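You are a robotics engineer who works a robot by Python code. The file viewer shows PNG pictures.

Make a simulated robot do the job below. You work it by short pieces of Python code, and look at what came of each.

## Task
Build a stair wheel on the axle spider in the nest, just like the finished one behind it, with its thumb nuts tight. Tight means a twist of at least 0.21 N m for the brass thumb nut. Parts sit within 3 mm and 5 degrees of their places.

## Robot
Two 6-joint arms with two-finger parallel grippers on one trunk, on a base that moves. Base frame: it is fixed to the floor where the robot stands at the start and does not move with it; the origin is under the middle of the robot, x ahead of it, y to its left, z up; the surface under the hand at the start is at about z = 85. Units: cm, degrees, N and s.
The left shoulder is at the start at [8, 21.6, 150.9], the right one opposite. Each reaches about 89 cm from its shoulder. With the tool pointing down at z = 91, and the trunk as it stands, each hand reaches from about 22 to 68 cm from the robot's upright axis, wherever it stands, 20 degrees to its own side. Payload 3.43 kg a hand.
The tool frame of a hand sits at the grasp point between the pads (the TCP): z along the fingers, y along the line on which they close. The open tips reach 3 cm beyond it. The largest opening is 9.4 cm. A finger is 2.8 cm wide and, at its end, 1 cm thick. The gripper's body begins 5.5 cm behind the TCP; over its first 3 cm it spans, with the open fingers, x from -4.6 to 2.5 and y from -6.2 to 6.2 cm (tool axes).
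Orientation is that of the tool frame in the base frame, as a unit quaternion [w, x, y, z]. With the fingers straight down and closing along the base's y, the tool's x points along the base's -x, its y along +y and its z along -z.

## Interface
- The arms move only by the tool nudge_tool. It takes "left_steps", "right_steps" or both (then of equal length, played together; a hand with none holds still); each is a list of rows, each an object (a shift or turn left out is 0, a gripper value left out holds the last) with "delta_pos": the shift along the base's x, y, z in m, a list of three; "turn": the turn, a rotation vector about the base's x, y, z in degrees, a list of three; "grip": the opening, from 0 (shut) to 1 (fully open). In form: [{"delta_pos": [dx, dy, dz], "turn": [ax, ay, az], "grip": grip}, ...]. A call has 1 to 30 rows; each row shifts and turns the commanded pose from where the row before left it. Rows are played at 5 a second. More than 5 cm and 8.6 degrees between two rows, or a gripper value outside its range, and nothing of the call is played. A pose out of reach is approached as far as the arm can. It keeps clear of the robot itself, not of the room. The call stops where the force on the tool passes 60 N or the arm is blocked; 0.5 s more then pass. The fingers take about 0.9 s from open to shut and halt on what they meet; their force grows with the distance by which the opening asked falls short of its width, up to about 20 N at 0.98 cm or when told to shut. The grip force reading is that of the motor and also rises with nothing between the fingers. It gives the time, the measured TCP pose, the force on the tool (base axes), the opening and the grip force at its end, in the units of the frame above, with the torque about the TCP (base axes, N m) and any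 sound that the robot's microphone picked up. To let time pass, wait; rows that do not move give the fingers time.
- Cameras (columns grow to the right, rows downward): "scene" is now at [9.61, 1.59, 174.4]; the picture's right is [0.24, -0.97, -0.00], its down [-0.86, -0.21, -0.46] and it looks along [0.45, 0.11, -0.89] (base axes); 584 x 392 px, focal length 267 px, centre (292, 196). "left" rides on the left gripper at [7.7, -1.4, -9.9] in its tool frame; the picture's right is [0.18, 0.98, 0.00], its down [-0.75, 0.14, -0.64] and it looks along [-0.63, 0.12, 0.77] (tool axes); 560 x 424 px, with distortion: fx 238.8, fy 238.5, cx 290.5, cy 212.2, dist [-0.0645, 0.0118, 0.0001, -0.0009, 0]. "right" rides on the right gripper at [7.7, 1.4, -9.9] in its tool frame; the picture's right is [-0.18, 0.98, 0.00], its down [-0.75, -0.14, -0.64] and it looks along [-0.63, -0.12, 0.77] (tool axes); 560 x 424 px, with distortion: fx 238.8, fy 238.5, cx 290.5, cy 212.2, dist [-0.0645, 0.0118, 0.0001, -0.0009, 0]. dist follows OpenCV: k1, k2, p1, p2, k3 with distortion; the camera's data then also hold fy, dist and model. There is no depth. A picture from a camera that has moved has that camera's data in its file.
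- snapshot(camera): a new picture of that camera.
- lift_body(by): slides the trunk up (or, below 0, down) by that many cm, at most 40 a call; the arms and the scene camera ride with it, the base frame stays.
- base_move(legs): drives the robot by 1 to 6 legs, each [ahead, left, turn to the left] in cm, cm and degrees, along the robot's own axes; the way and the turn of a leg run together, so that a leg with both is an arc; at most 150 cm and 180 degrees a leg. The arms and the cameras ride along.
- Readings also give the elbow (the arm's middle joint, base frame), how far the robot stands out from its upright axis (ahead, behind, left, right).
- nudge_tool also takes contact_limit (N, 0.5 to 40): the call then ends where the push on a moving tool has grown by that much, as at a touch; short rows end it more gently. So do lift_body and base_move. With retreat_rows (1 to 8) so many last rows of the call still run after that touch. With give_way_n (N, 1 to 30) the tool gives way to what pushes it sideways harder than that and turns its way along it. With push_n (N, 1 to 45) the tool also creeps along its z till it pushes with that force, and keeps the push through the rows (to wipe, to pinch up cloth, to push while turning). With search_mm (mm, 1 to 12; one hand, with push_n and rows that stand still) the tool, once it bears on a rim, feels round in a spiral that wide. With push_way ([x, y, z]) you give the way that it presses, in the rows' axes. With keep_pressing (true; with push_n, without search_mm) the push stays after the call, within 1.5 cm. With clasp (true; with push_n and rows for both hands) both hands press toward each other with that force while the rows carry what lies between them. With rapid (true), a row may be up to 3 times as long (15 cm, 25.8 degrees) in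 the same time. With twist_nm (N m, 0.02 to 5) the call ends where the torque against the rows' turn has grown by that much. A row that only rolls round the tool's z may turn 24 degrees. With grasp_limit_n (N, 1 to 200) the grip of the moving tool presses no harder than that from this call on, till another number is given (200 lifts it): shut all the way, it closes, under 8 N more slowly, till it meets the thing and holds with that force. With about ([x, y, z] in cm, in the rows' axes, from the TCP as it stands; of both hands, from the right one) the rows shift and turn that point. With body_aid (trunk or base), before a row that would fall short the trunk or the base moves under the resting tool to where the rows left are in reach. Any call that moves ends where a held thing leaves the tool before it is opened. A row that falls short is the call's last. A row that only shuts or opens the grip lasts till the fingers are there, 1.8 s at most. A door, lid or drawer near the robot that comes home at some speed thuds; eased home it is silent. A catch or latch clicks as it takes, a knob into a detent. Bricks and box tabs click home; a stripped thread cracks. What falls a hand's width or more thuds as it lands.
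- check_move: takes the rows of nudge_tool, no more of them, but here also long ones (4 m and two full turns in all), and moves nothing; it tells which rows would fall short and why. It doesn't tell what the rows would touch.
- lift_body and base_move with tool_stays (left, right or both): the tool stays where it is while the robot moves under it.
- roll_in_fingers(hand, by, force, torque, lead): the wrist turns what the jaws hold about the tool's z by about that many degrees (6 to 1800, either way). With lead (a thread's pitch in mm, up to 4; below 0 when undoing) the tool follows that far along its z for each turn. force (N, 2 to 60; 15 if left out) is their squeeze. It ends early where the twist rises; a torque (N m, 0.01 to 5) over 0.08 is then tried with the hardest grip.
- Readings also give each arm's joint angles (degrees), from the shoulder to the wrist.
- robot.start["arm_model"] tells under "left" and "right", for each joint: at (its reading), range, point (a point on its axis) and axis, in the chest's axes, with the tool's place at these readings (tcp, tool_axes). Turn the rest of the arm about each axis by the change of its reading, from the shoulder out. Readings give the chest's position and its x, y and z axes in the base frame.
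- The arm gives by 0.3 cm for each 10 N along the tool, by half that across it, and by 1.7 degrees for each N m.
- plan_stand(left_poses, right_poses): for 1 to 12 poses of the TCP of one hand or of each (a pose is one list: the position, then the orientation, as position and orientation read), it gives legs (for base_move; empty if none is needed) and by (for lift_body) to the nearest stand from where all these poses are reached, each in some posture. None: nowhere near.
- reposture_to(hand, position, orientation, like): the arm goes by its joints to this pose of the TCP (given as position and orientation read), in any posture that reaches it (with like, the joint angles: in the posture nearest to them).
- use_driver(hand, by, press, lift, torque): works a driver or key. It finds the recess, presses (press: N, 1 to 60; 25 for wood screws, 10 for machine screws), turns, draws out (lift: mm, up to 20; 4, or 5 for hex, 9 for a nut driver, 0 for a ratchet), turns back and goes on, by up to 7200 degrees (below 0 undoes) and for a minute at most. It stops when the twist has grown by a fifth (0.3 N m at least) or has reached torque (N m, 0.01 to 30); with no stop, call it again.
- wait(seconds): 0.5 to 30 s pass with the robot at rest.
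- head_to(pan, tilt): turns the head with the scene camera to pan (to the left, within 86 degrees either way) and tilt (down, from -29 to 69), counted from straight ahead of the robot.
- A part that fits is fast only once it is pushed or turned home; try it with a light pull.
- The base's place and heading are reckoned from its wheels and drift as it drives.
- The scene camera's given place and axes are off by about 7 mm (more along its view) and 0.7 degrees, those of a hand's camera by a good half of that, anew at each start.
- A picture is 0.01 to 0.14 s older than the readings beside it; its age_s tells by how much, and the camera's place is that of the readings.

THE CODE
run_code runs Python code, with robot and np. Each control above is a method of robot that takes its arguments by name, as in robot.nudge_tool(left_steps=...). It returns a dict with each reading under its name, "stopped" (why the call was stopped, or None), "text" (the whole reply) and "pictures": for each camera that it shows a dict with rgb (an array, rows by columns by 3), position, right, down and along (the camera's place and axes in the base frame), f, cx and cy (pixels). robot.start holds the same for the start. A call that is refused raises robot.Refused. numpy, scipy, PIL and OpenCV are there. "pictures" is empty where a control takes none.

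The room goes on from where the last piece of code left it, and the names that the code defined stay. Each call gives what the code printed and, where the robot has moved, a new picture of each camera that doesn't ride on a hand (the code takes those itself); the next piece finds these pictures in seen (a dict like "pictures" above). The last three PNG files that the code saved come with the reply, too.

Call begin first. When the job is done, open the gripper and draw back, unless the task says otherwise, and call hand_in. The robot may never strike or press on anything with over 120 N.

Request:
begin()

```text
The code runs in /workdir/runs/start0.
clock: 0.0
left_position: [44.85, 40.47, 99.89]
left_orientation: [0.0, 0.0, 1.0, 0.0]
left_wrist_force: [-0.3, 0.5, 0.3]
left_torque: [0.0, 0.0, 0.0]
left_finger_gap: 9.41
left_gripper_force: 0.0
left_joint angles: [27.2, 9.8, 0.0, 95.4, 0.0, -105.1, -27.2]
left_elbow: [16.9, 25.91, 115.66]
right_position: [55.7, -40.69, 108.74]
right_orientation: [0.001, 0.0, 1.0, 0.001]
right_wrist_force: [-0.1, 0.0, 1.0]
right_torque: [0.04, 0.01, 0.02]
right_finger_gap: 9.39
right_gripper_force: 0.0
right_joint angles: [21.9, 28.5, 0.0, 83.6, 0.1, -111.9, -21.9]
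right_elbow: [27.34, -29.03, 120.86]
trunk travel left (down, up): [-84.0, 0.0]
robot x, y, heading: [-0.15, -0.1, -0.0]
stands out: [60.7, 33.2, 46.7, 46.9]
chest position: [0.04, -0.06, 150.82]
chest axes: [[1.0, 0.0, -0.0002], [0.0, 1.0, 0.0], [0.0002, 0.0, 1.0]]
head pan, tilt: [13.6, 62.5]
at 0 s; pictures: scene
```

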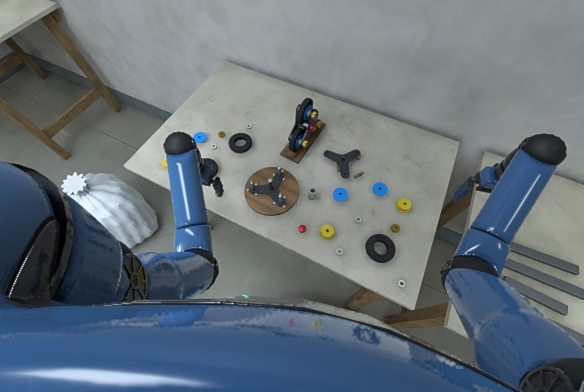

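```python
from PIL import Image
import cv2, json
print(robot.start.keys())
print(robot.start['arm_model'])
def save(p,name,scale=1,crop=None):
    im=Image.fromarray(p['rgb'])
    if crop: im=im.crop(crop)
    if scale!=1: im=im.resize((int(im.width*scale),int(im.height*scale)),Image.BICUBIC)
    im.save(name)
p=robot.start['pictures']['scene']
print({k:v for k,v in p.items() if k!='rgb'})
save(p,'s.png',4,(120,50,470,320))
r=robot.snapshot(camera='left'); pl=r['pictures']['left']; save(pl,'l.png',2)
print({k:v for k,v in pl.items() if k!='rgb'})
r=robot.snapshot(camera='right'); pr=r['pictures']['right']; save(pr,'r.png',2)
print(r.keys())
```

```text
dict_keys(['stopped', 'text', 'clock', 'left_position', 'left_orientation', 'left_wrist_force', 'left_torque', 'left_finger_gap', 'left_gripper_force', 'left_joint angles', 'left_elbow', 'right_position', 'right_orientation', 'right_wrist_force', 'right_torque', 'right_finger_gap', 'right_gripper_force', 'right_joint angles', 'right_elbow', 'trunk travel left (down, up)', 'robot x, y, heading', 'stands out', 'chest position', 'chest axes', 'head pan, tilt', 'pictures', 'arm_model'])
{'left': {'at': [27.23, 9.78, 0.0, 95.37, 0.0, -105.14, -27.23], 'range': [[-107.0, 107.0], [-66.0, 124.0], [0.0, 0.0], [2.0, 147.0], [-164.0, 164.0], [-115.0, 115.0], [-172.0, 172.0]], 'point': [[7.96, 21.56, 10.21], [7.96, 21.56, 0.02], [9.61, 22.41, -10.69], [16.69, 26.05, -35.06], [26.27, 30.98, -35.98], [44.81, 40.52, -30.33], [44.81, 40.52, -37.33]], 'axis': [[-0.0002, 0.0, 1.0], [0.4575, -0.8892, 0.0001], [0.0, 0.0, 0.0], [0.4575, -0.8892, 0.0001], [-0.8582, -0.4416, -0.2615], [0.4575, -0.8892, 0.0001], [-0.0002, -0.0001, 1.0]], 'slides': [False, False, False, False, False, False, False], 'tcp': [44.81, 40.52, -50.83], 'tool_axes': [[-1.0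, 0.0001, -0.0002], [0.0001, 1.0, 0.0001], [0.0002, 0.0001, -1.0]]}, 'right': {'at': [21.93, 28.46, 0.0, 83.57, 0.08, -111.94, -21.91], 'range': [[-107.0, 107.0], [-66.0, 124.0], [0.0, 0.0], [2.0, 147.0], [-164.0, 164.0], [-115.0, 115.0], [-172.0, 172.0]], 'point': [[7.96, -21.56, 10.21], [7.96, -21.56, 0.02], [12.77, -23.5, -9.53], [27.01, -29.23, -30.07], [37.04, -33.26, -29.69], [55.61, -40.74, -21.58], [55.62, -40.73, -28.58]], 'axis': [[0.0002, 0.0, -1.0], [-0.3734, -0.9277, -0.0001], [0.0, 0.0, 0.0], [-0.3734, -0.9277, -0.0001], [0.8598, -0.3461, 0.3754], [-0.3729, -0.9279, -0.0014], [0.0023, 0.0005, -1.0]], 'slides': [False, False, False, False, False, False, False], 'tcp': [55.65, -40.73, -42.08], 'tool_axes': [[-1.0, -0.0002, -0.0023], [-0.0002, 1.0, 0.0005], [0.0023, 0.0005, -1.0]]}}
{'position': array([  9.61,   1.59, 174.4 ]), 'right': array([ 2.352e-01, -9.719e-01, -1.000e-04]), 'down': array([-0.862 , -0.2086, -0.462 ]), 'along': array([ 0.4491,  0.1087, -0.8869]), 'f': 266.8, 'cx': 292.0, 'cy': 196.0, 'age_s': 0.125}
{'position': array([ 37.22,  38.98, 109.87]), 'right': array([-1.830e-01,  9.831e-01, -9.000e-04]), 'down': array([0.7536, 0.1409, 0.642 ]), 'along': array([ 0.6313,  0.1169, -0.7667]), 'f': 238.8, 'cx': 290.5, 'cy': 212.2, 'fy': 238.5, 'dist': array([-0.0645,  0.0118,  0.0001, -0.0009,  0.    ]), 'model': 'radial', 'age_s': 0.098}
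dict_keys(['stopped', 'text', 'taken', 'pictures'])
at 0 s; pictures: s.png, l.png, r.png
```

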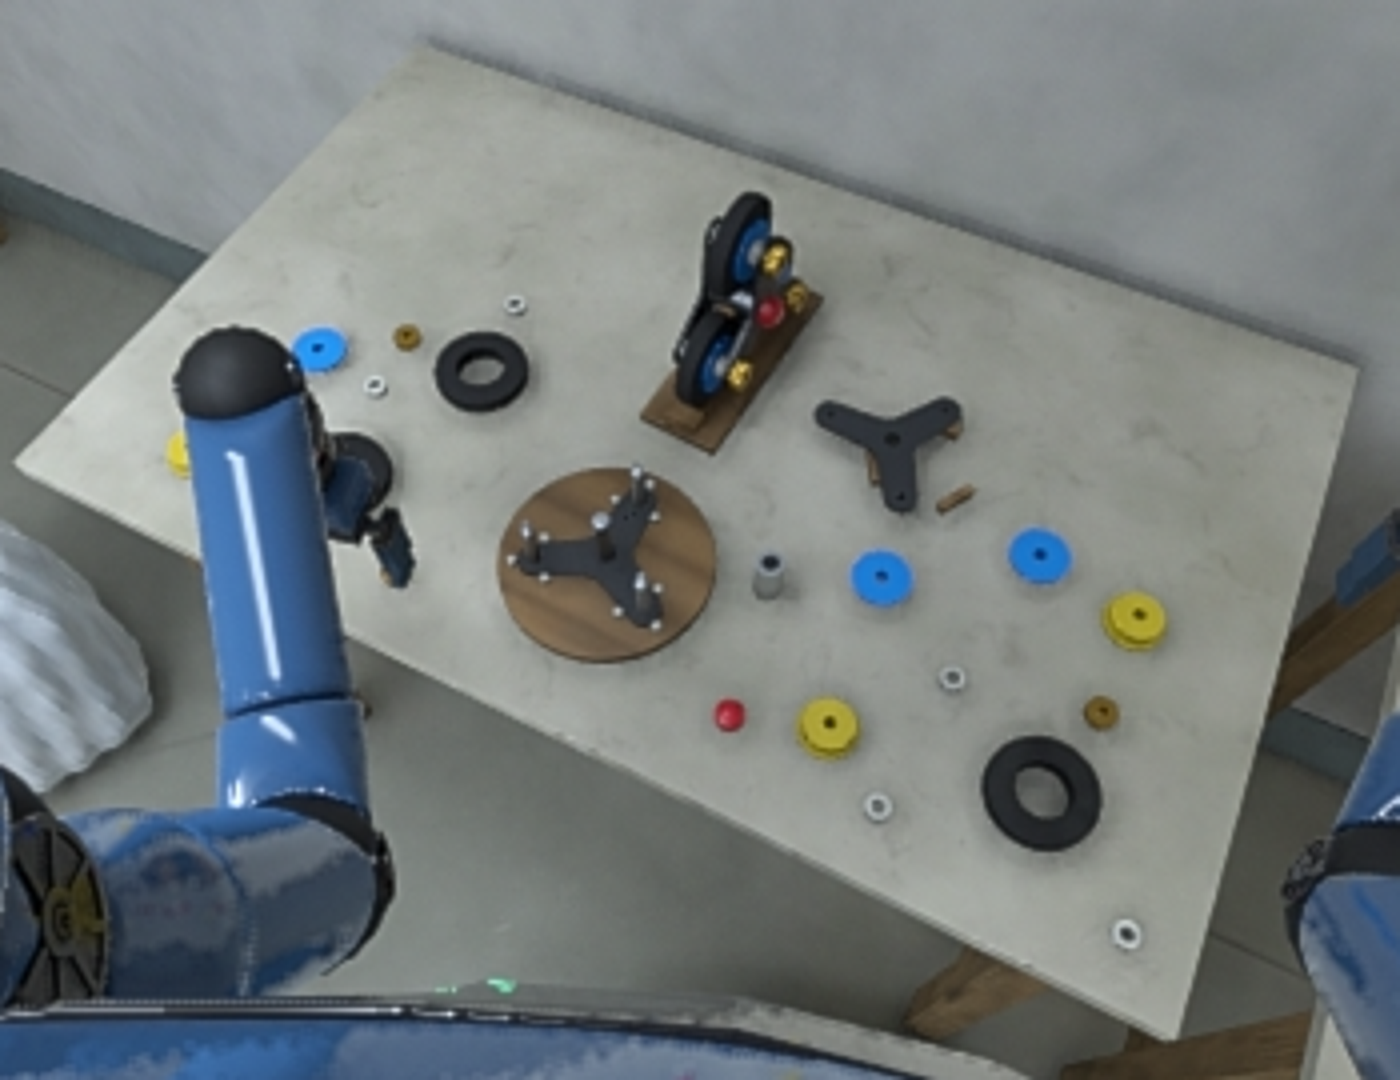

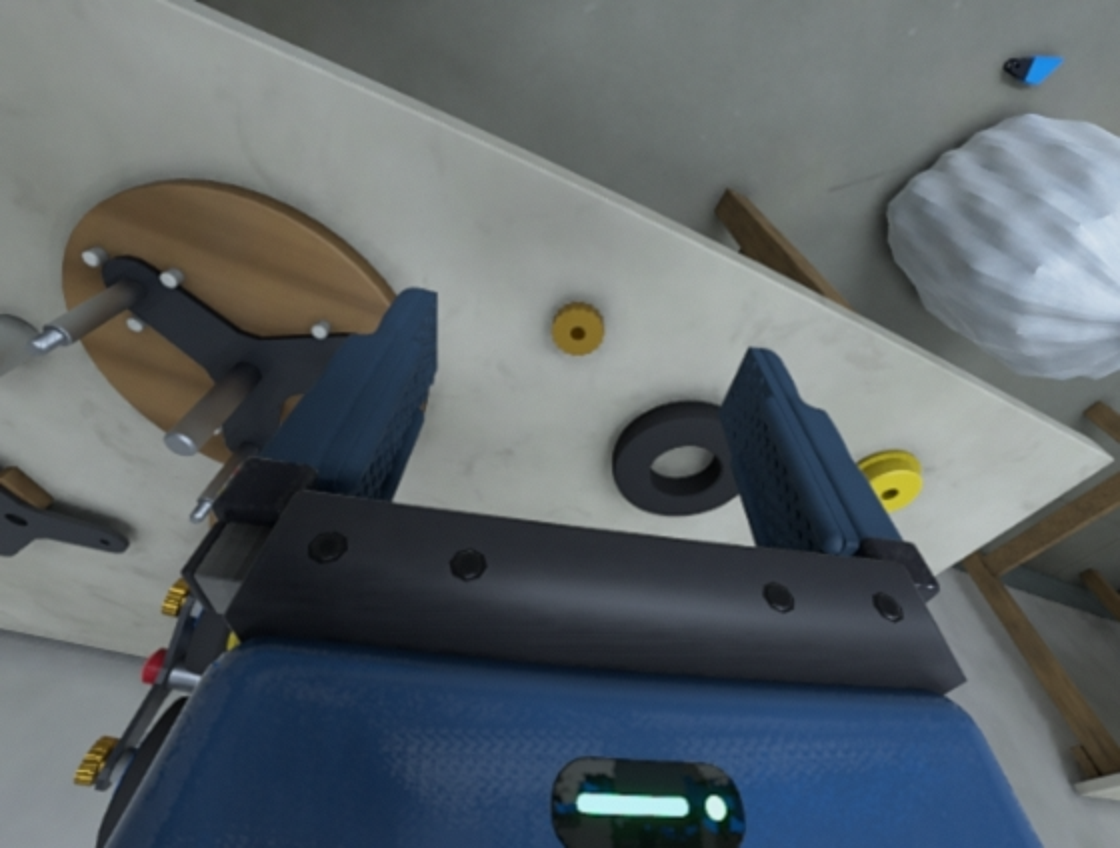

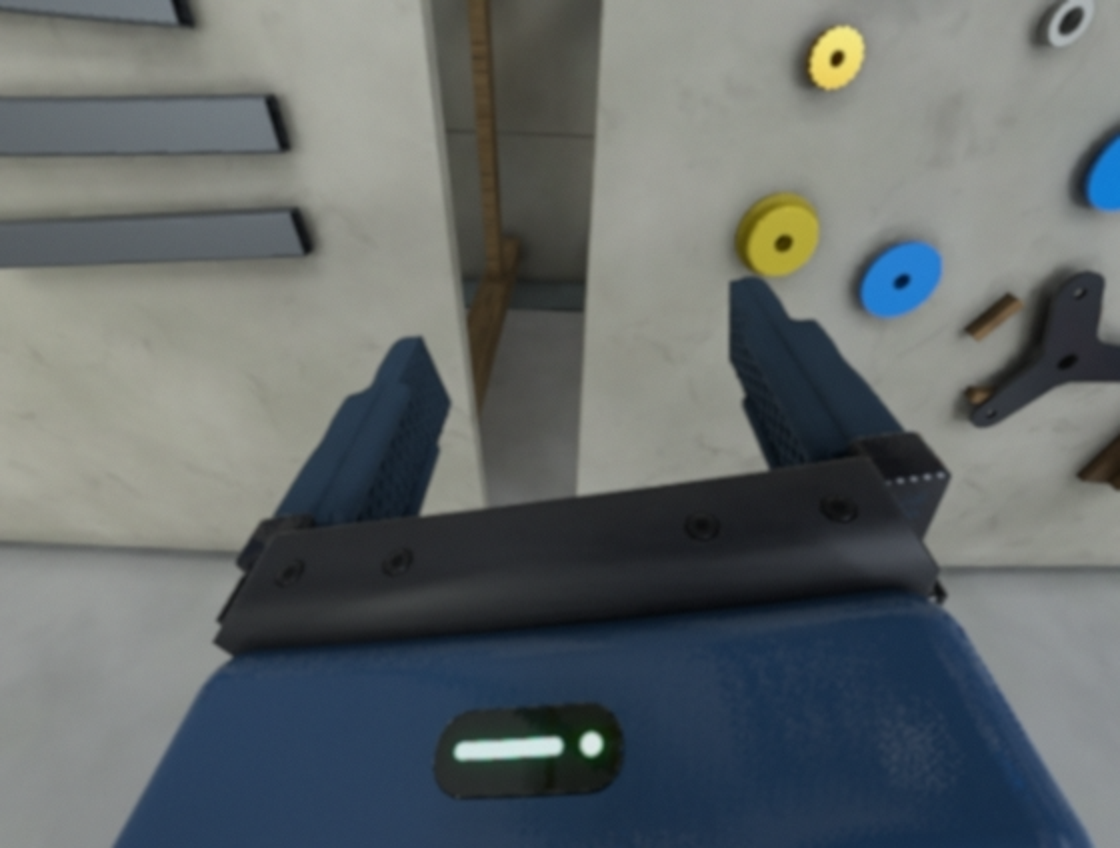

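```python
from scipy.spatial.transform import Rotation as Rot
import time
def ray(p,u,v):
    if 'dist' in p:
        K=np.array([[p['f'],0,p['cx']],[0,p['fy'],p['cy']],[0,0,1]])
        x,y=cv2.undistortPoints(np.array([[[u,v]]],float),K,np.array(p['dist']))[0,0]
    else:
        x=(u-p['cx'])/p['f']; y=(v-p['cy'])/p['f']
    d=np.array(p['along'])+x*np.array(p['right'])+y*np.array(p['down'])
    return np.array(p['position'],float),d/np.linalg.norm(d)
def hit(p,u,v,z):
    o,d=ray(p,u,v); return o+d*(z-o[2])/d[2]
def proj(p,P):
    P=np.atleast_2d(P)-np.array(p['position'])
    c=np.stack([P@np.array(p['right']),P@np.array(p['down']),P@np.array(p['along'])],1)
    x=c[:,0]/c[:,2]; y=c[:,1]/c[:,2]
    if 'dist' in p:
        k1,k2,p1,p2,k3=p['dist']; r2=x*x+y*y; f=1+k1*r2+k2*r2*r2+k3*r2**3
        x,y=x*f+2*p1*x*y+p2*(r2+2*x*x), y*f+p1*(r2+2*y*y)+2*p2*x*y
        return np.stack([p['cx']+p['f']*x,p['cy']+p['fy']*y],1)
    return np.stack([p['cx']+p['f']*x,p['cy']+p['f']*y],1)
p0=robot.start['pictures']['scene']
pts={'nest':(607,563),'model':(730,370),'plate':(892,440),'sleeve':(768,585),'blue1':(882,577),'blue2':(1040,555),'blue3':(320,349),'yel1':(828,725),'yel2':(1135,618),'yel3':(185,452),'red':(730,715),'sp1':(952,678),'sp2':(877,807),'sp3':(1126,935),'sp4':(514,304),'sp5':(375,386),'nut1':(1101,712),'nut2':(406,337),'tire1':(1041,792),'tire2':(482,370),'tire3':(350,470),'c1':(430,45),'c2':(1358,368),'c3':(1178,1040),'c4':(15,462)}
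for k,(u,v) in pts.items():
    print(k,hit(p0,120+u/4,50+v/4,86).round(1))
print(hit(pl,578/2,328/2,86), hit(pl,685/2,458/2,86.5),hit(pl,890/2,485/2,86.5))
print(hit(pr,836/2,58/2,86),hit(pr,783/2,242/2,86.5),hit(pr,902/2,281/2,86))
```

```text
nest [54.7 20.4 86. ]
model [79.9 14.1 86. ]
plate [75.  -3.7 86. ]
sleeve [56.   5.1 86. ]
blue1 [59.4 -5.1 86. ]
blue2 [ 65.2 -19.3  86. ]
blue3 [72.4 56.7 86. ]
yel1 [43.7 -2.7 86. ]
yel2 [ 60.6 -28.3  86. ]
yel3 [57.  64.7 86. ]
red [42.6  5.8 86. ]
sp1 [ 50.7 -12.7  86. ]
sp2 [37.5 -8.  86. ]
sp3 [ 31.9 -28.9  86. ]
sp4 [83.1 38.8 86. ]
sp5 [69.2 49.3 86. ]
nut1 [ 50.6 -25.8  86. ]
nut2 [76.1 48.5 86. ]
tire1 [ 42.1 -21.3  86. ]
tire2 [73.8 39.2 86. ]
tire3 [58.9 47.9 86. ]
c1 [121.6  62.3  86. ]
c2 [ 95.5 -49.6  86. ]
c3 [ 25.  -33.2  86. ]
c4 [51.9 80.6 86. ]
[49.98923654 41.16774139 86.        ] [58.09801613 50.05076213 86.5       ] [58.00748603 66.00909758 86.5       ]
[ 51.13592052 -25.27326453  86.        ] [ 61.13789083 -27.8064311   86.5       ] [ 65.69960278 -18.62403571  86.        ]
at 0 s; pictures: none, as the robot has not moved
```

```python
S={'last':robot.start}
def upd(r):
    if 'left_position' in r: S['last']=r
    return r
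def q2R(q): return Rot.from_quat([q[1],q[2],q[3],q[0]]).as_matrix()
def R2q(R):
    x,y,z,w=Rot.from_matrix(R).as_quat(); return [float(w),float(x),float(y),float(z)]
def pose(h):
    r=S['last']; return np.array(r[h+'_position'],float), q2R(r[h+'_orientation'])
RD=np.array([[-1,0,0],[0,1,0],[0,0,-1.]])
def Rz(a): return Rot.from_euler('z',a,degrees=True).as_matrix()
def Ry(a): return Rot.from_euler('y',a,degrees=True).as_matrix()
def Rx(a): return Rot.from_euler('x',a,degrees=True).as_matrix()
def down(yaw=0,tilt=0): return Rz(yaw)@Ry(-tilt)@RD   # tilt>0: fingers point forward
def rows_to(h,P=None,R=None,grip=None,step=3.0,ang=7.0,start=None,n=None,rv=None):
    p0_,R0=start if start is not None else pose(h)
    d=np.zeros(3) if P is None else np.array(P,float)-p0_
    if rv is None: rv=np.zeros(3) if R is None else Rot.from_matrix(R@R0.T).as_rotvec(degrees=True)
    if n is None: n=max(1,int(np.ceil(max(np.linalg.norm(d)/step,np.linalg.norm(rv)/ang))))
    rows=[]
    for i in range(n):
        row={'delta_pos':(d/n/100).tolist(),'turn':(np.array(rv)/n).tolist()}
        if grip is not None: row['grip']=float(grip)
        rows.append(row)
    return rows
def brief(r,h):
    print(h,'t=%.1f'%r['clock'],'pos',r[h+'_position'],'F',r[h+'_wrist_force'],'T',r[h+'_torque'],'gap',r[h+'_finger_gap'],'gf',r[h+'_gripper_force'],'stop:',r['stopped'], ('| '+str(r.get('sound'))) if r.get('sound') else '')
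def nudge(h,rows,quiet=False,**kw):
    r=None
    for i in range(0,len(rows),30):
        r=upd(robot.nudge_tool(**{h+'_steps':rows[i:i+30]},**kw))
        if r['stopped']: break
    if not quiet: brief(r,h)
    return r
def move(h,P=None,R=None,grip=None,step=3.0,ang=7.0,quiet=False,n=None,rv=None,**kw):
    return nudge(h,rows_to(h,P,R,grip,step,ang,n=n,rv=rv),quiet=quiet,**kw)
def check(h,P=None,R=None,start=None):
    r=robot.check_move(**{h+'_steps':rows_to(h,P,R,start=start,step=5,ang=8.5)[:30]}); return r['text']
def snap(c,name=None,scale=2,crop=None):
    p=robot.snapshot(camera=c)['pictures'][c]
    if name: save(p,name,scale,crop)
    return p
print(check('left',[50,30,112],down(0,0)))
print(check('left',[62,15,108],down(0,40)))
print(check('left',[66,15,100],down(0,60)))
print(robot.plan_stand(left_poses=[[83,39,90,0,0,1,0],[54.7,20.4,105,0,0,1,0]])['text'])
print(robot.plan_stand(right_poses=[[75,-4,90,0,0,1,0],[54.7,20.4,105,0,0,1,0],[32,-29,88,0,0,1,0]])['text'])
```

```text
left hand would fall short: row 3, 4 (row 3: joint 5 at its end (1 is at the shoulder); short by 4.2 cm and 0.0 degrees; no clear posture reaches the last pose from here; it does with the base -14.1 cm ahead and 14.1 to the left; it does with the tool turned by [11.0, -11.0, 0.0] degrees about the base axes; with body_aid the robot looks for a place from which the rows are in reach)
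every row is in reach
every row is in reach
legs: [[22.5, 15.0, 0.0], [0.0, 0.0, -30.0]]
by: 0.0
legs: None
by: None
at 0 s; pictures: scene
```

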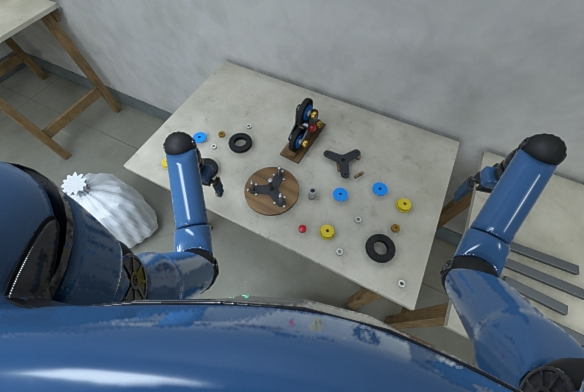

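```python
for u,v in [(640,415),(712,453),(823,297)]: print(hit(p0,120+u/4,50+v/4,86).round(1))
r=move('left',[48,36,106],down(0,25))
r=move('left',[56,17,106],down(-5,50))
print(r['text'])
pa=snap('left','l.png',2)
```

```text
[72.1 21.7 86. ]
[69.3 13.6 86. ]
[92.   6.4 86. ]
left t=1.4 pos [48.03, 36.05, 106.2] F [0.5, -0.3, -0.6] T [-0.01, -0.01, -0.02] gap 9.41 gf 0.1 stop: None 
left t=3.4 pos [56.1, 16.8, 105.87] F [-1.0, -0.2, -1.1] T [0.0, 0.01, -0.01] gap 9.41 gf 0.1 stop: None 
clock: 3.4
left_position: [56.1, 16.8, 105.87]
left_orientation: [0.425, 0.041, 0.904, -0.018]
left_wrist_force: [-1.0, -0.2, -1.1]
left_torque: [0.0, 0.01, -0.01]
left_finger_gap: 9.41
left_gripper_force: 0.1
left_joint angles: [-5.9, -4.5, 0.0, 109.3, -0.7, -54.6, 0.8]
left_elbow: [9.33, 21.42, 114.27]
right_position: [55.71, -40.69, 108.71]
right_orientation: [0.001, 0.0, 1.0, 0.001]
right_wrist_force: [-0.1, 0.2, 0.1]
right_torque: [0.01, 0.0, 0.01]
right_finger_gap: 9.39
right_gripper_force: 0.1
right_joint angles: [21.9, 28.5, 0.0, 83.5, 0.1, -111.9, -21.9]
right_elbow: [27.21, -29.22, 120.7]
left joints allow a turn about the tool's z of: [170.0, -170.0]
trunk travel left (down, up): [-84.0, 0.0]
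robot x, y, heading: [-0.15, -0.1, -0.0]
stands out: [60.7, 33.2, 30.4, 46.9]
chest position: [0.02, -0.07, 150.82]
chest axes: [[1.0, 0.0, -0.0001], [0.0, 1.0, 0.0], [0.0001, 0.0, 1.0]]
head pan, tilt: [13.6, 62.5]
at 3 s; pictures: scene, l.png
```

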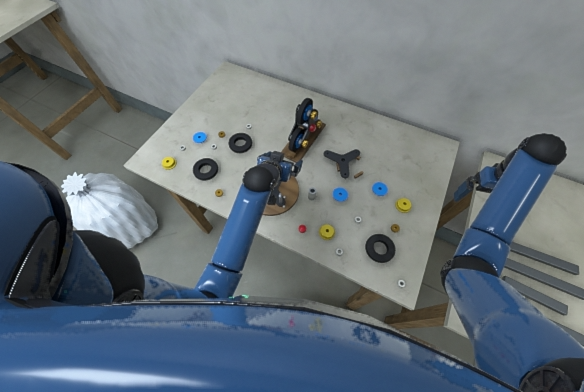

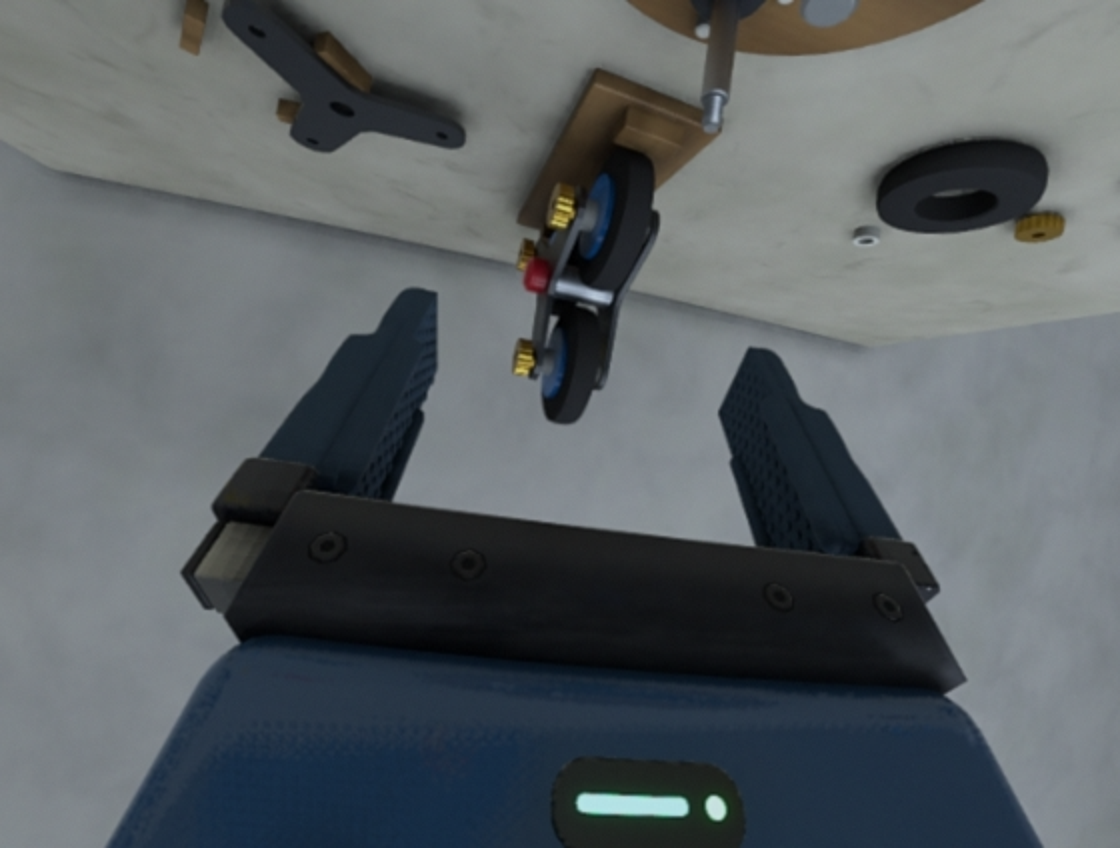

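```python
def tri(obs):
    A=np.zeros((3,3)); b=np.zeros(3); rs=[]
    for p,u,v in obs:
        o,d=ray(p,u,v); M=np.eye(3)-np.outer(d,d); A+=M; b+=M@o; rs.append((o,d))
    X=np.linalg.solve(A,b)
    return X,[round(float(np.linalg.norm(np.cross(X-o,d))),2) for o,d in rs]
for n,(a,b) in {'topnut':((775,261),(524,358)),'red':((770,311),(537,275)),'near':((740,374),(562,205)),'far':((796,296),(526,255)),'axle_far':((637,470),(712,125)),'plate':((892,439),(341,109))}.items():
    print(n,tri([(p0,120+a[0]/4,50+a[1]/4),(pa,b[0]/2,b[1]/2)]))
print(pa['position'])
```

```text
topnut (array([ 81.21649394,  11.51302488, 101.38037182]), [0.88, 0.88])
red (array([81.41241194, 11.54624493, 94.56807246]), [0.9, 0.9])
near (array([75.92328208, 13.16085971, 91.10896151]), [0.88, 0.88])
far (array([87.13557451,  9.70059919, 91.10903106]), [0.87, 0.87])
axle_far (array([59.72547497, 19.21581729, 95.13431047]), [0.83, 0.83])
plate (array([75.94968079, -3.11185251, 86.03585134]), [0.85, 0.85])
[ 43.54  16.5  106.36]
at 3 s; pictures: none, as the robot has not moved
```

```python
print(check('left',[71,17.7,107],down(-17,55)))
r=move('left',[71,17.7,107],down(-17,55),contact_limit=8)
pb=snap('left','l.png',2)
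print(pb['position'])
im=Image.fromarray(pb['rgb']).crop((200,20,400,260)).rotate(180).resize((1000,1200),Image.BICUBIC); im.save('l2.png')
```

```text
every row is in reach
left t=9.9 pos [70.93, 17.83, 106.91] F [-0.1, 1.0, 0.5] T [0.0, -0.05, -0.02] gap 9.41 gf 0.0 stop: None 
[ 58.6   20.21 106.34]
at 10 s; pictures: scene, l.png, l2.png
```

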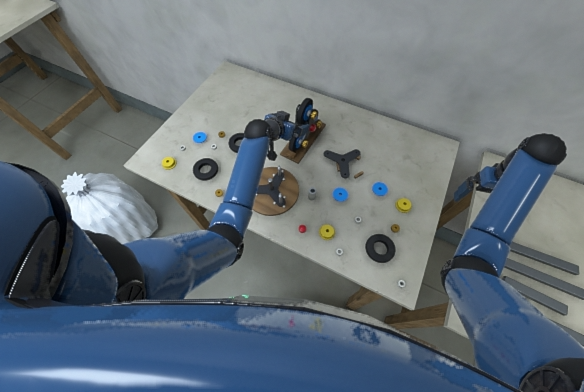

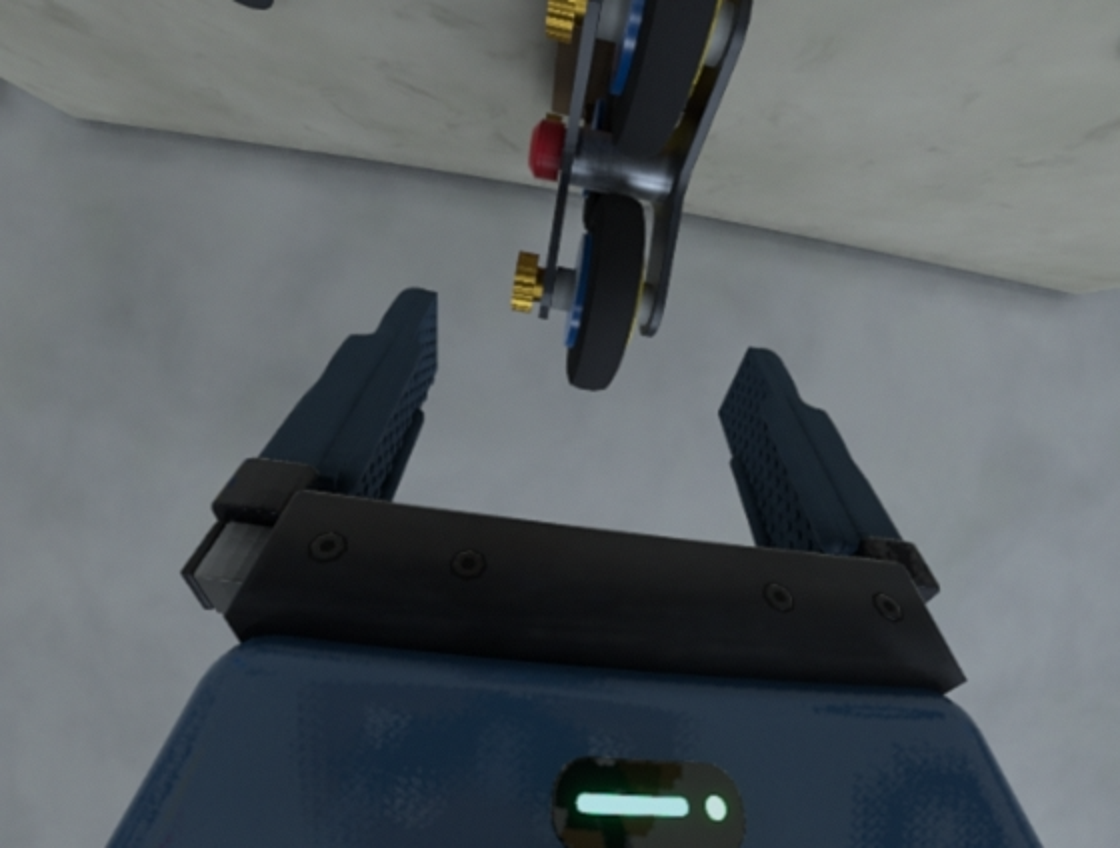

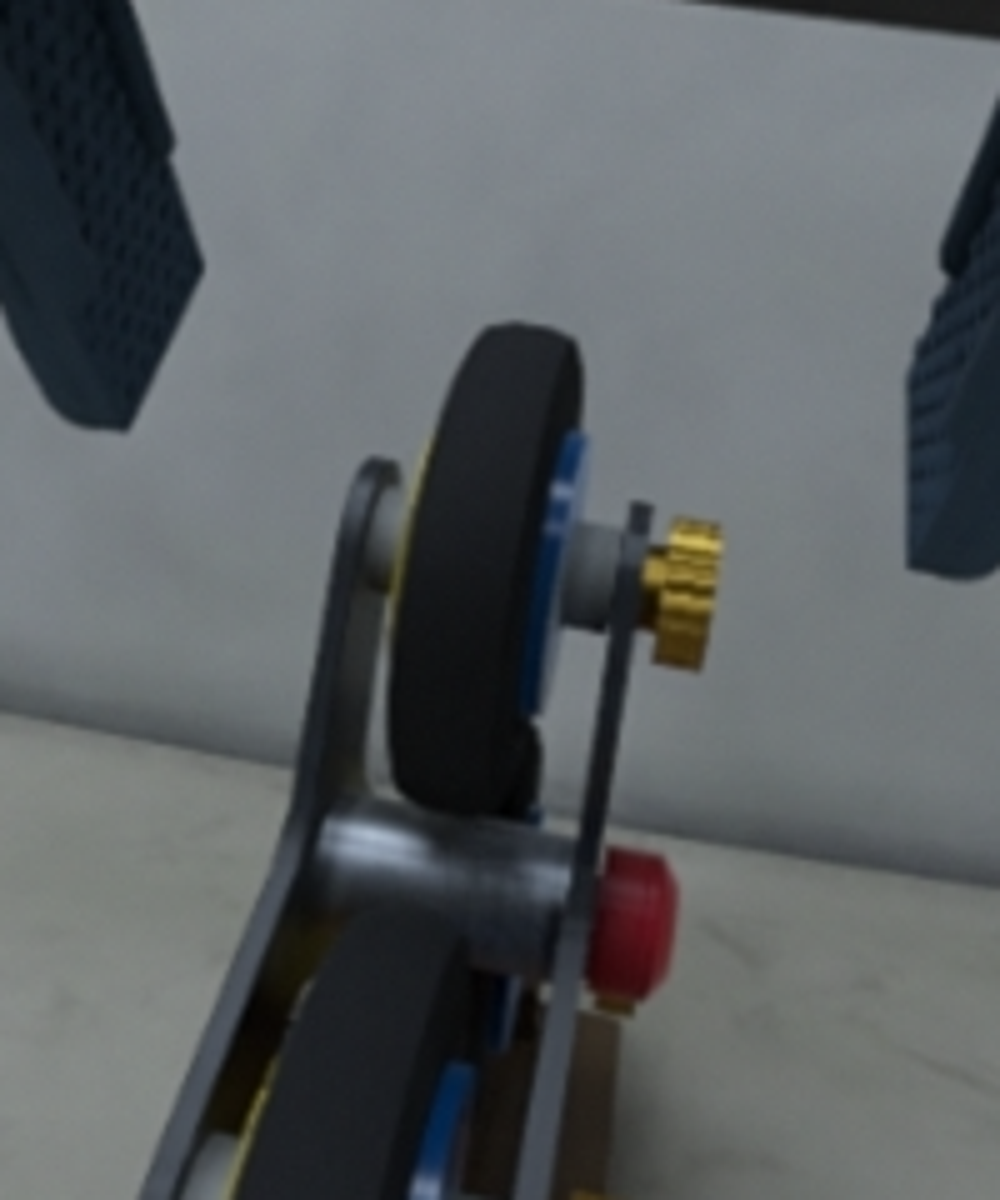

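```python
views=[]
def view(c,name=None,scale=2,crop=None):
    p=snap(c,name,scale,crop); p['cam']=c
    if c!='scene': p['tp'],p['tR']=pose(c)
    views.append(p); return p
print(check('left',[74,29,105],down(-45,45)))
r=move('left',[68,26,109],down(-25,50))
r=move('left',[75,29,105],down(-45,45))
pc=view('left','l.png',2)
print(check('left',[70,42,106],down(0,20)))
r=move('left',[70,42,106],down(0,20))
pd=view('left','l2.png',2)
```

```text
every row is in reach
left t=11.1 pos [67.91, 26.16, 109.08] F [-0.3, 0.9, -1.2] T [0.04, 0.02, 0.0] gap 9.41 gf 0.1 stop: None 
left t=12.3 pos [75.06, 29.0, 105.19] F [-1.4, -0.6, 0.1] T [0.02, 0.01, 0.02] gap 9.41 gf 0.0 stop: None 
every row is in reach
left t=14.5 pos [69.93, 41.88, 105.82] F [0.2, 0.5, 1.0] T [0.02, 0.02, 0.01] gap 9.41 gf 0.0 stop: None
at 14 s; pictures: scene, l.png, l2.png
```

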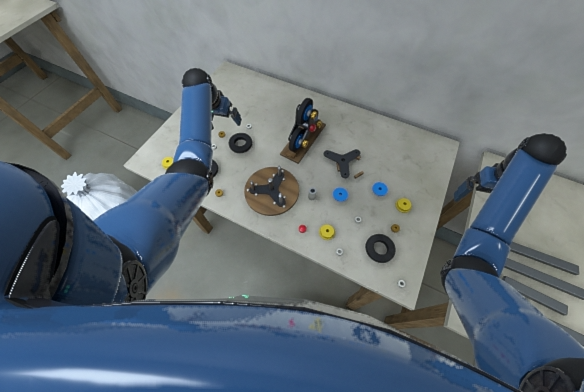

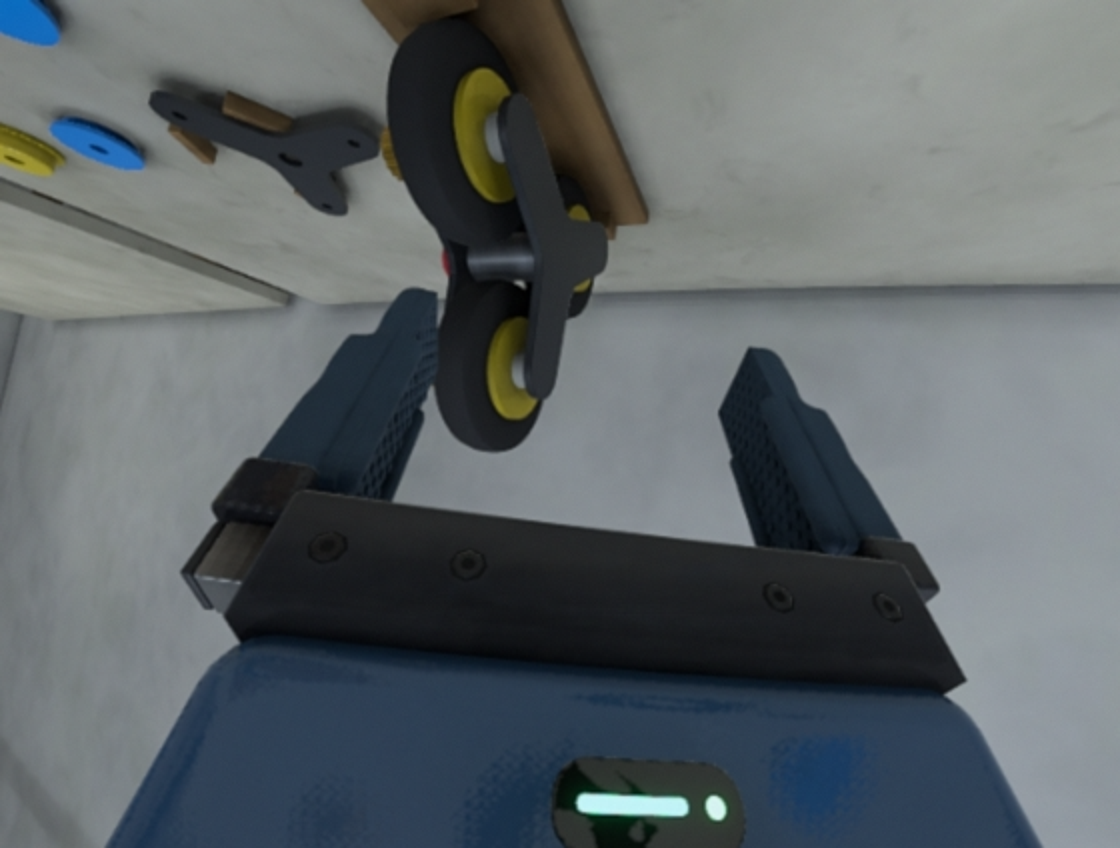

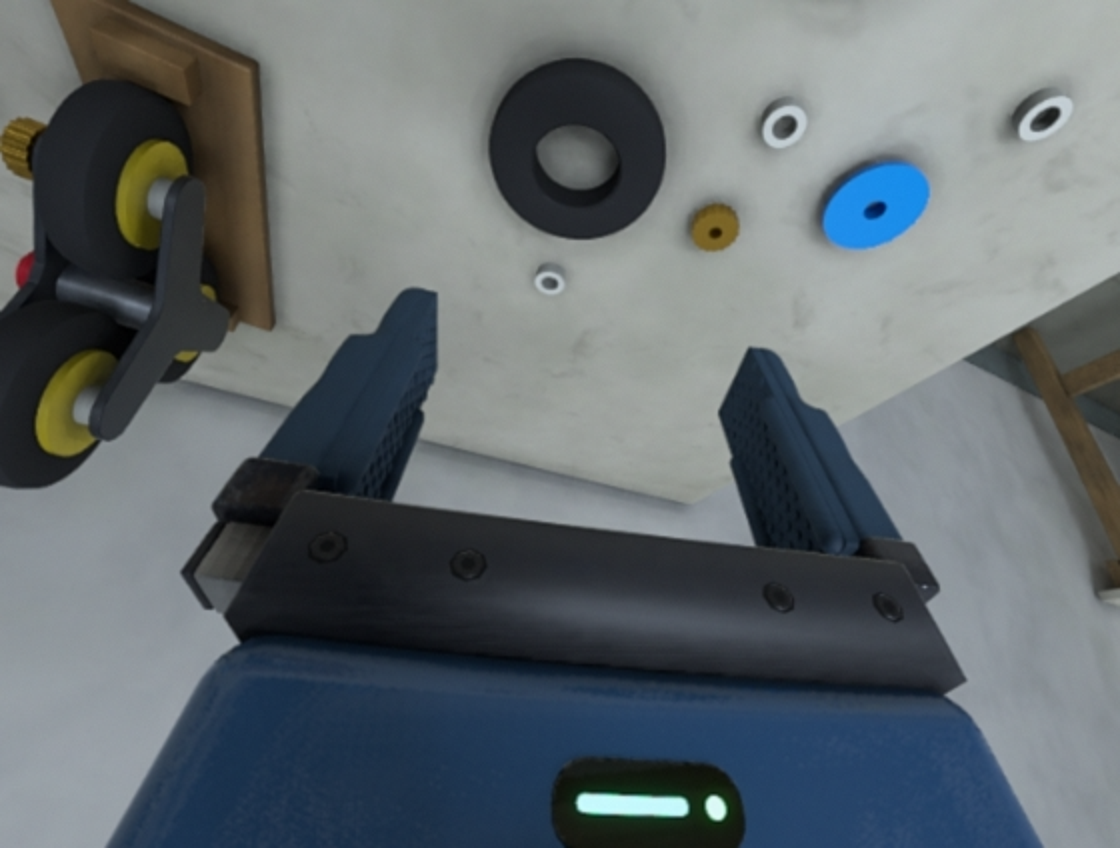

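```python
print(check('right',[22,-45,100],down(60,10)))
print(check('right',[15,-50,97],down(60,20)))
print(check('left',[30,52,100],down(-80,15)))
print(check('left',[25,50,100],down(-90,10)))
```

```text
every row is in reach
every row is in reach
every row is in reach
every row is in reach
at 14 s; pictures: scene
```

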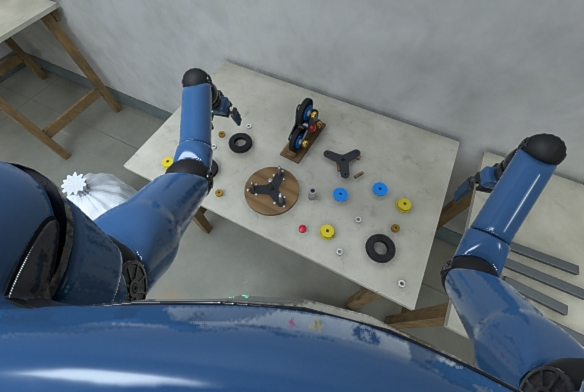

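```python
r=move('left',[27,52,100],down(-85,15))
p=snap('left'); Image.fromarray(p['rgb']).rotate(180).resize((1120,848),Image.BICUBIC).save('l.png')
print(r['stands out']); pe=p
```

```text
left t=17.9 pos [30.12, 51.32, 100.14] F [-0.9, 0.0, -0.3] T [0.03, 0.04, -0.01] gap 9.41 gf 0.1 stop: None 
[60.7, 33.2, 63.9, 46.9]
at 18 s; pictures: scene, l.png
```

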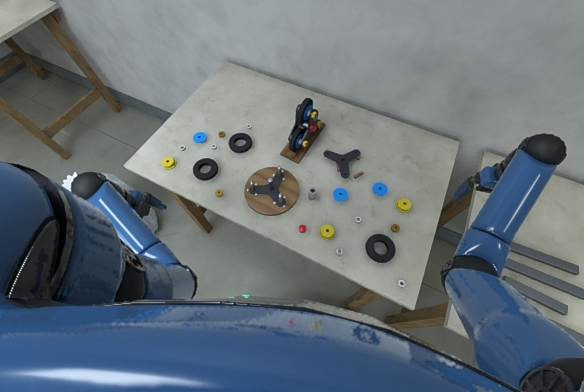

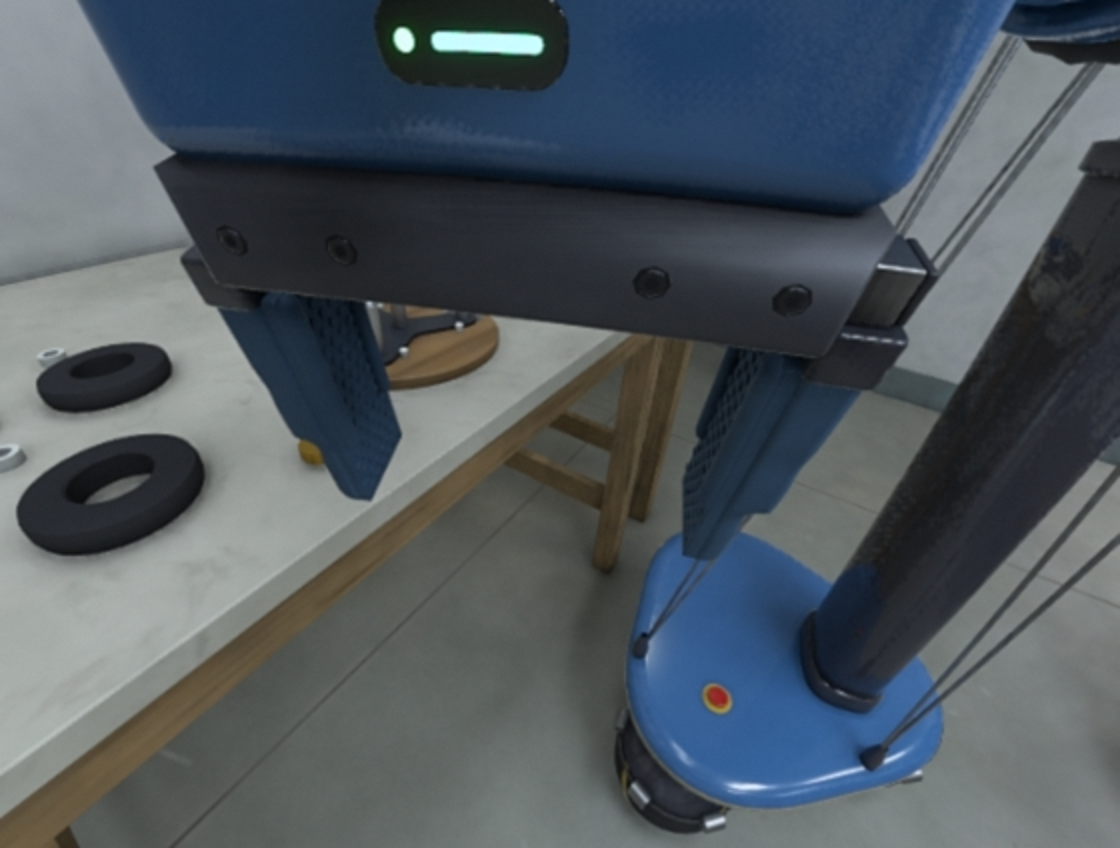

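```python
STD={'stopped','text','clock','trunk travel left (down, up)','robot x, y, heading','stands out','chest position','chest axes','head pan, tilt','pictures'}
def brief(r,h):
    ex={k:v for k,v in r.items() if k not in STD and not k.startswith('left_') and not k.startswith('right_') and 'joints allow' not in k}
    print(h,'t=%.1f'%r['clock'],'pos',r[h+'_position'],'F',r[h+'_wrist_force'],'T',r[h+'_torque'],'gap',r[h+'_finger_gap'],'gf',r[h+'_gripper_force'],'stop:',r['stopped'], ex if ex else '')
    other=[l for l in r['text'].split('\n') if l.split(':')[0] not in r]
    if other: print('   >>',other)
print(S['last']['text'])
r=upd(robot.base_move(legs=[[0,24,0],[14.2,5.8,0],[0,0,-13.4]]))
print(r['text'])
r=upd(robot.head_to(pan=0,tilt=62))
```

```text
clock: 17.9
left_position: [30.12, 51.32, 100.14]
left_orientation: [0.104, 0.633, 0.763, -0.08]
left_wrist_force: [-0.9, 0.0, -0.3]
left_torque: [0.03, 0.04, -0.01]
left_finger_gap: 9.41
left_gripper_force: 0.1
left_joint angles: [59.2, 8.5, 0.0, 96.1, 11.4, -115.2, -134.8]
left_elbow: [12.54, 29.57, 115.67]
left hand out of reach, approached as far as the arm can: row 15 (row 15: joint 5 at its end (1 is at the shoulder); short by 3.0 cm and 6.0 degrees)
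right_position: [55.75, -40.68, 108.7]
right_orientation: [0.001, 0.0, 1.0, 0.001]
right_wrist_force: [0.5, 0.4, 0.6]
right_torque: [0.0, 0.0, -0.01]
right_finger_gap: 9.39
right_gripper_force: 0.0
right_joint angles: [21.9, 28.5, 0.0, 83.5, 0.1, -111.9, -21.9]
right_elbow: [27.18, -29.21, 120.91]
left joints allow a turn about the tool's z of: [30.0, -300.0]
trunk travel left (down, up): [-84.0, 0.0]
robot x, y, heading: [-0.15, -0.1, -0.0]
stands out: [60.7, 33.2, 63.9, 46.9]
chest position: [0.08, -0.05, 150.82]
chest axes: [[1.0, 0.0, -0.0005], [0.0, 1.0, -0.0001], [0.0005, 0.0001, 1.0]]
head pan, tilt: [13.6, 62.5]
clock: 22.8
left_position: [55.35, 72.38, 100.15]
left_orientation: [0.093, 0.72, 0.682, -0.092]
left_wrist_force: [0.8, -0.2, 0.1]
left_torque: [0.0, -0.02, -0.02]
left_finger_gap: 9.41
left_gripper_force: 0.0
left_joint angles: [59.1, 8.5, 0.0, 96.1, 11.4, -115.1, -134.7]
left_elbow: [32.9, 55.18, 115.49]
right_position: [58.3, -23.12, 108.68]
right_orientation: [0.0, 0.119, 0.993, 0.001]
right_wrist_force: [0.4, 0.0, -0.1]
right_torque: [0.01, 0.03, -0.04]
right_finger_gap: 9.39
right_gripper_force: 0.0
right_joint angles: [21.9, 28.5, 0.0, 83.5, 0.1, -111.9, -21.9]
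right_elbow: [33.29, -5.0, 121.29]
trunk travel left (down, up): [-84.0, 0.0]
robot x, y, heading: [14.1, 29.62, -13.8]
stands out: [60.7, 39.9, 63.8, 47.0]
chest position: [13.88, 29.68, 150.86]
chest axes: [[0.9712, -0.2384, 0.0], [0.2384, 0.9712, 0.0006], [-0.0002, -0.0006, 1.0]]
head pan, tilt: [13.6, 62.5]
at 24 s; pictures: scene
```

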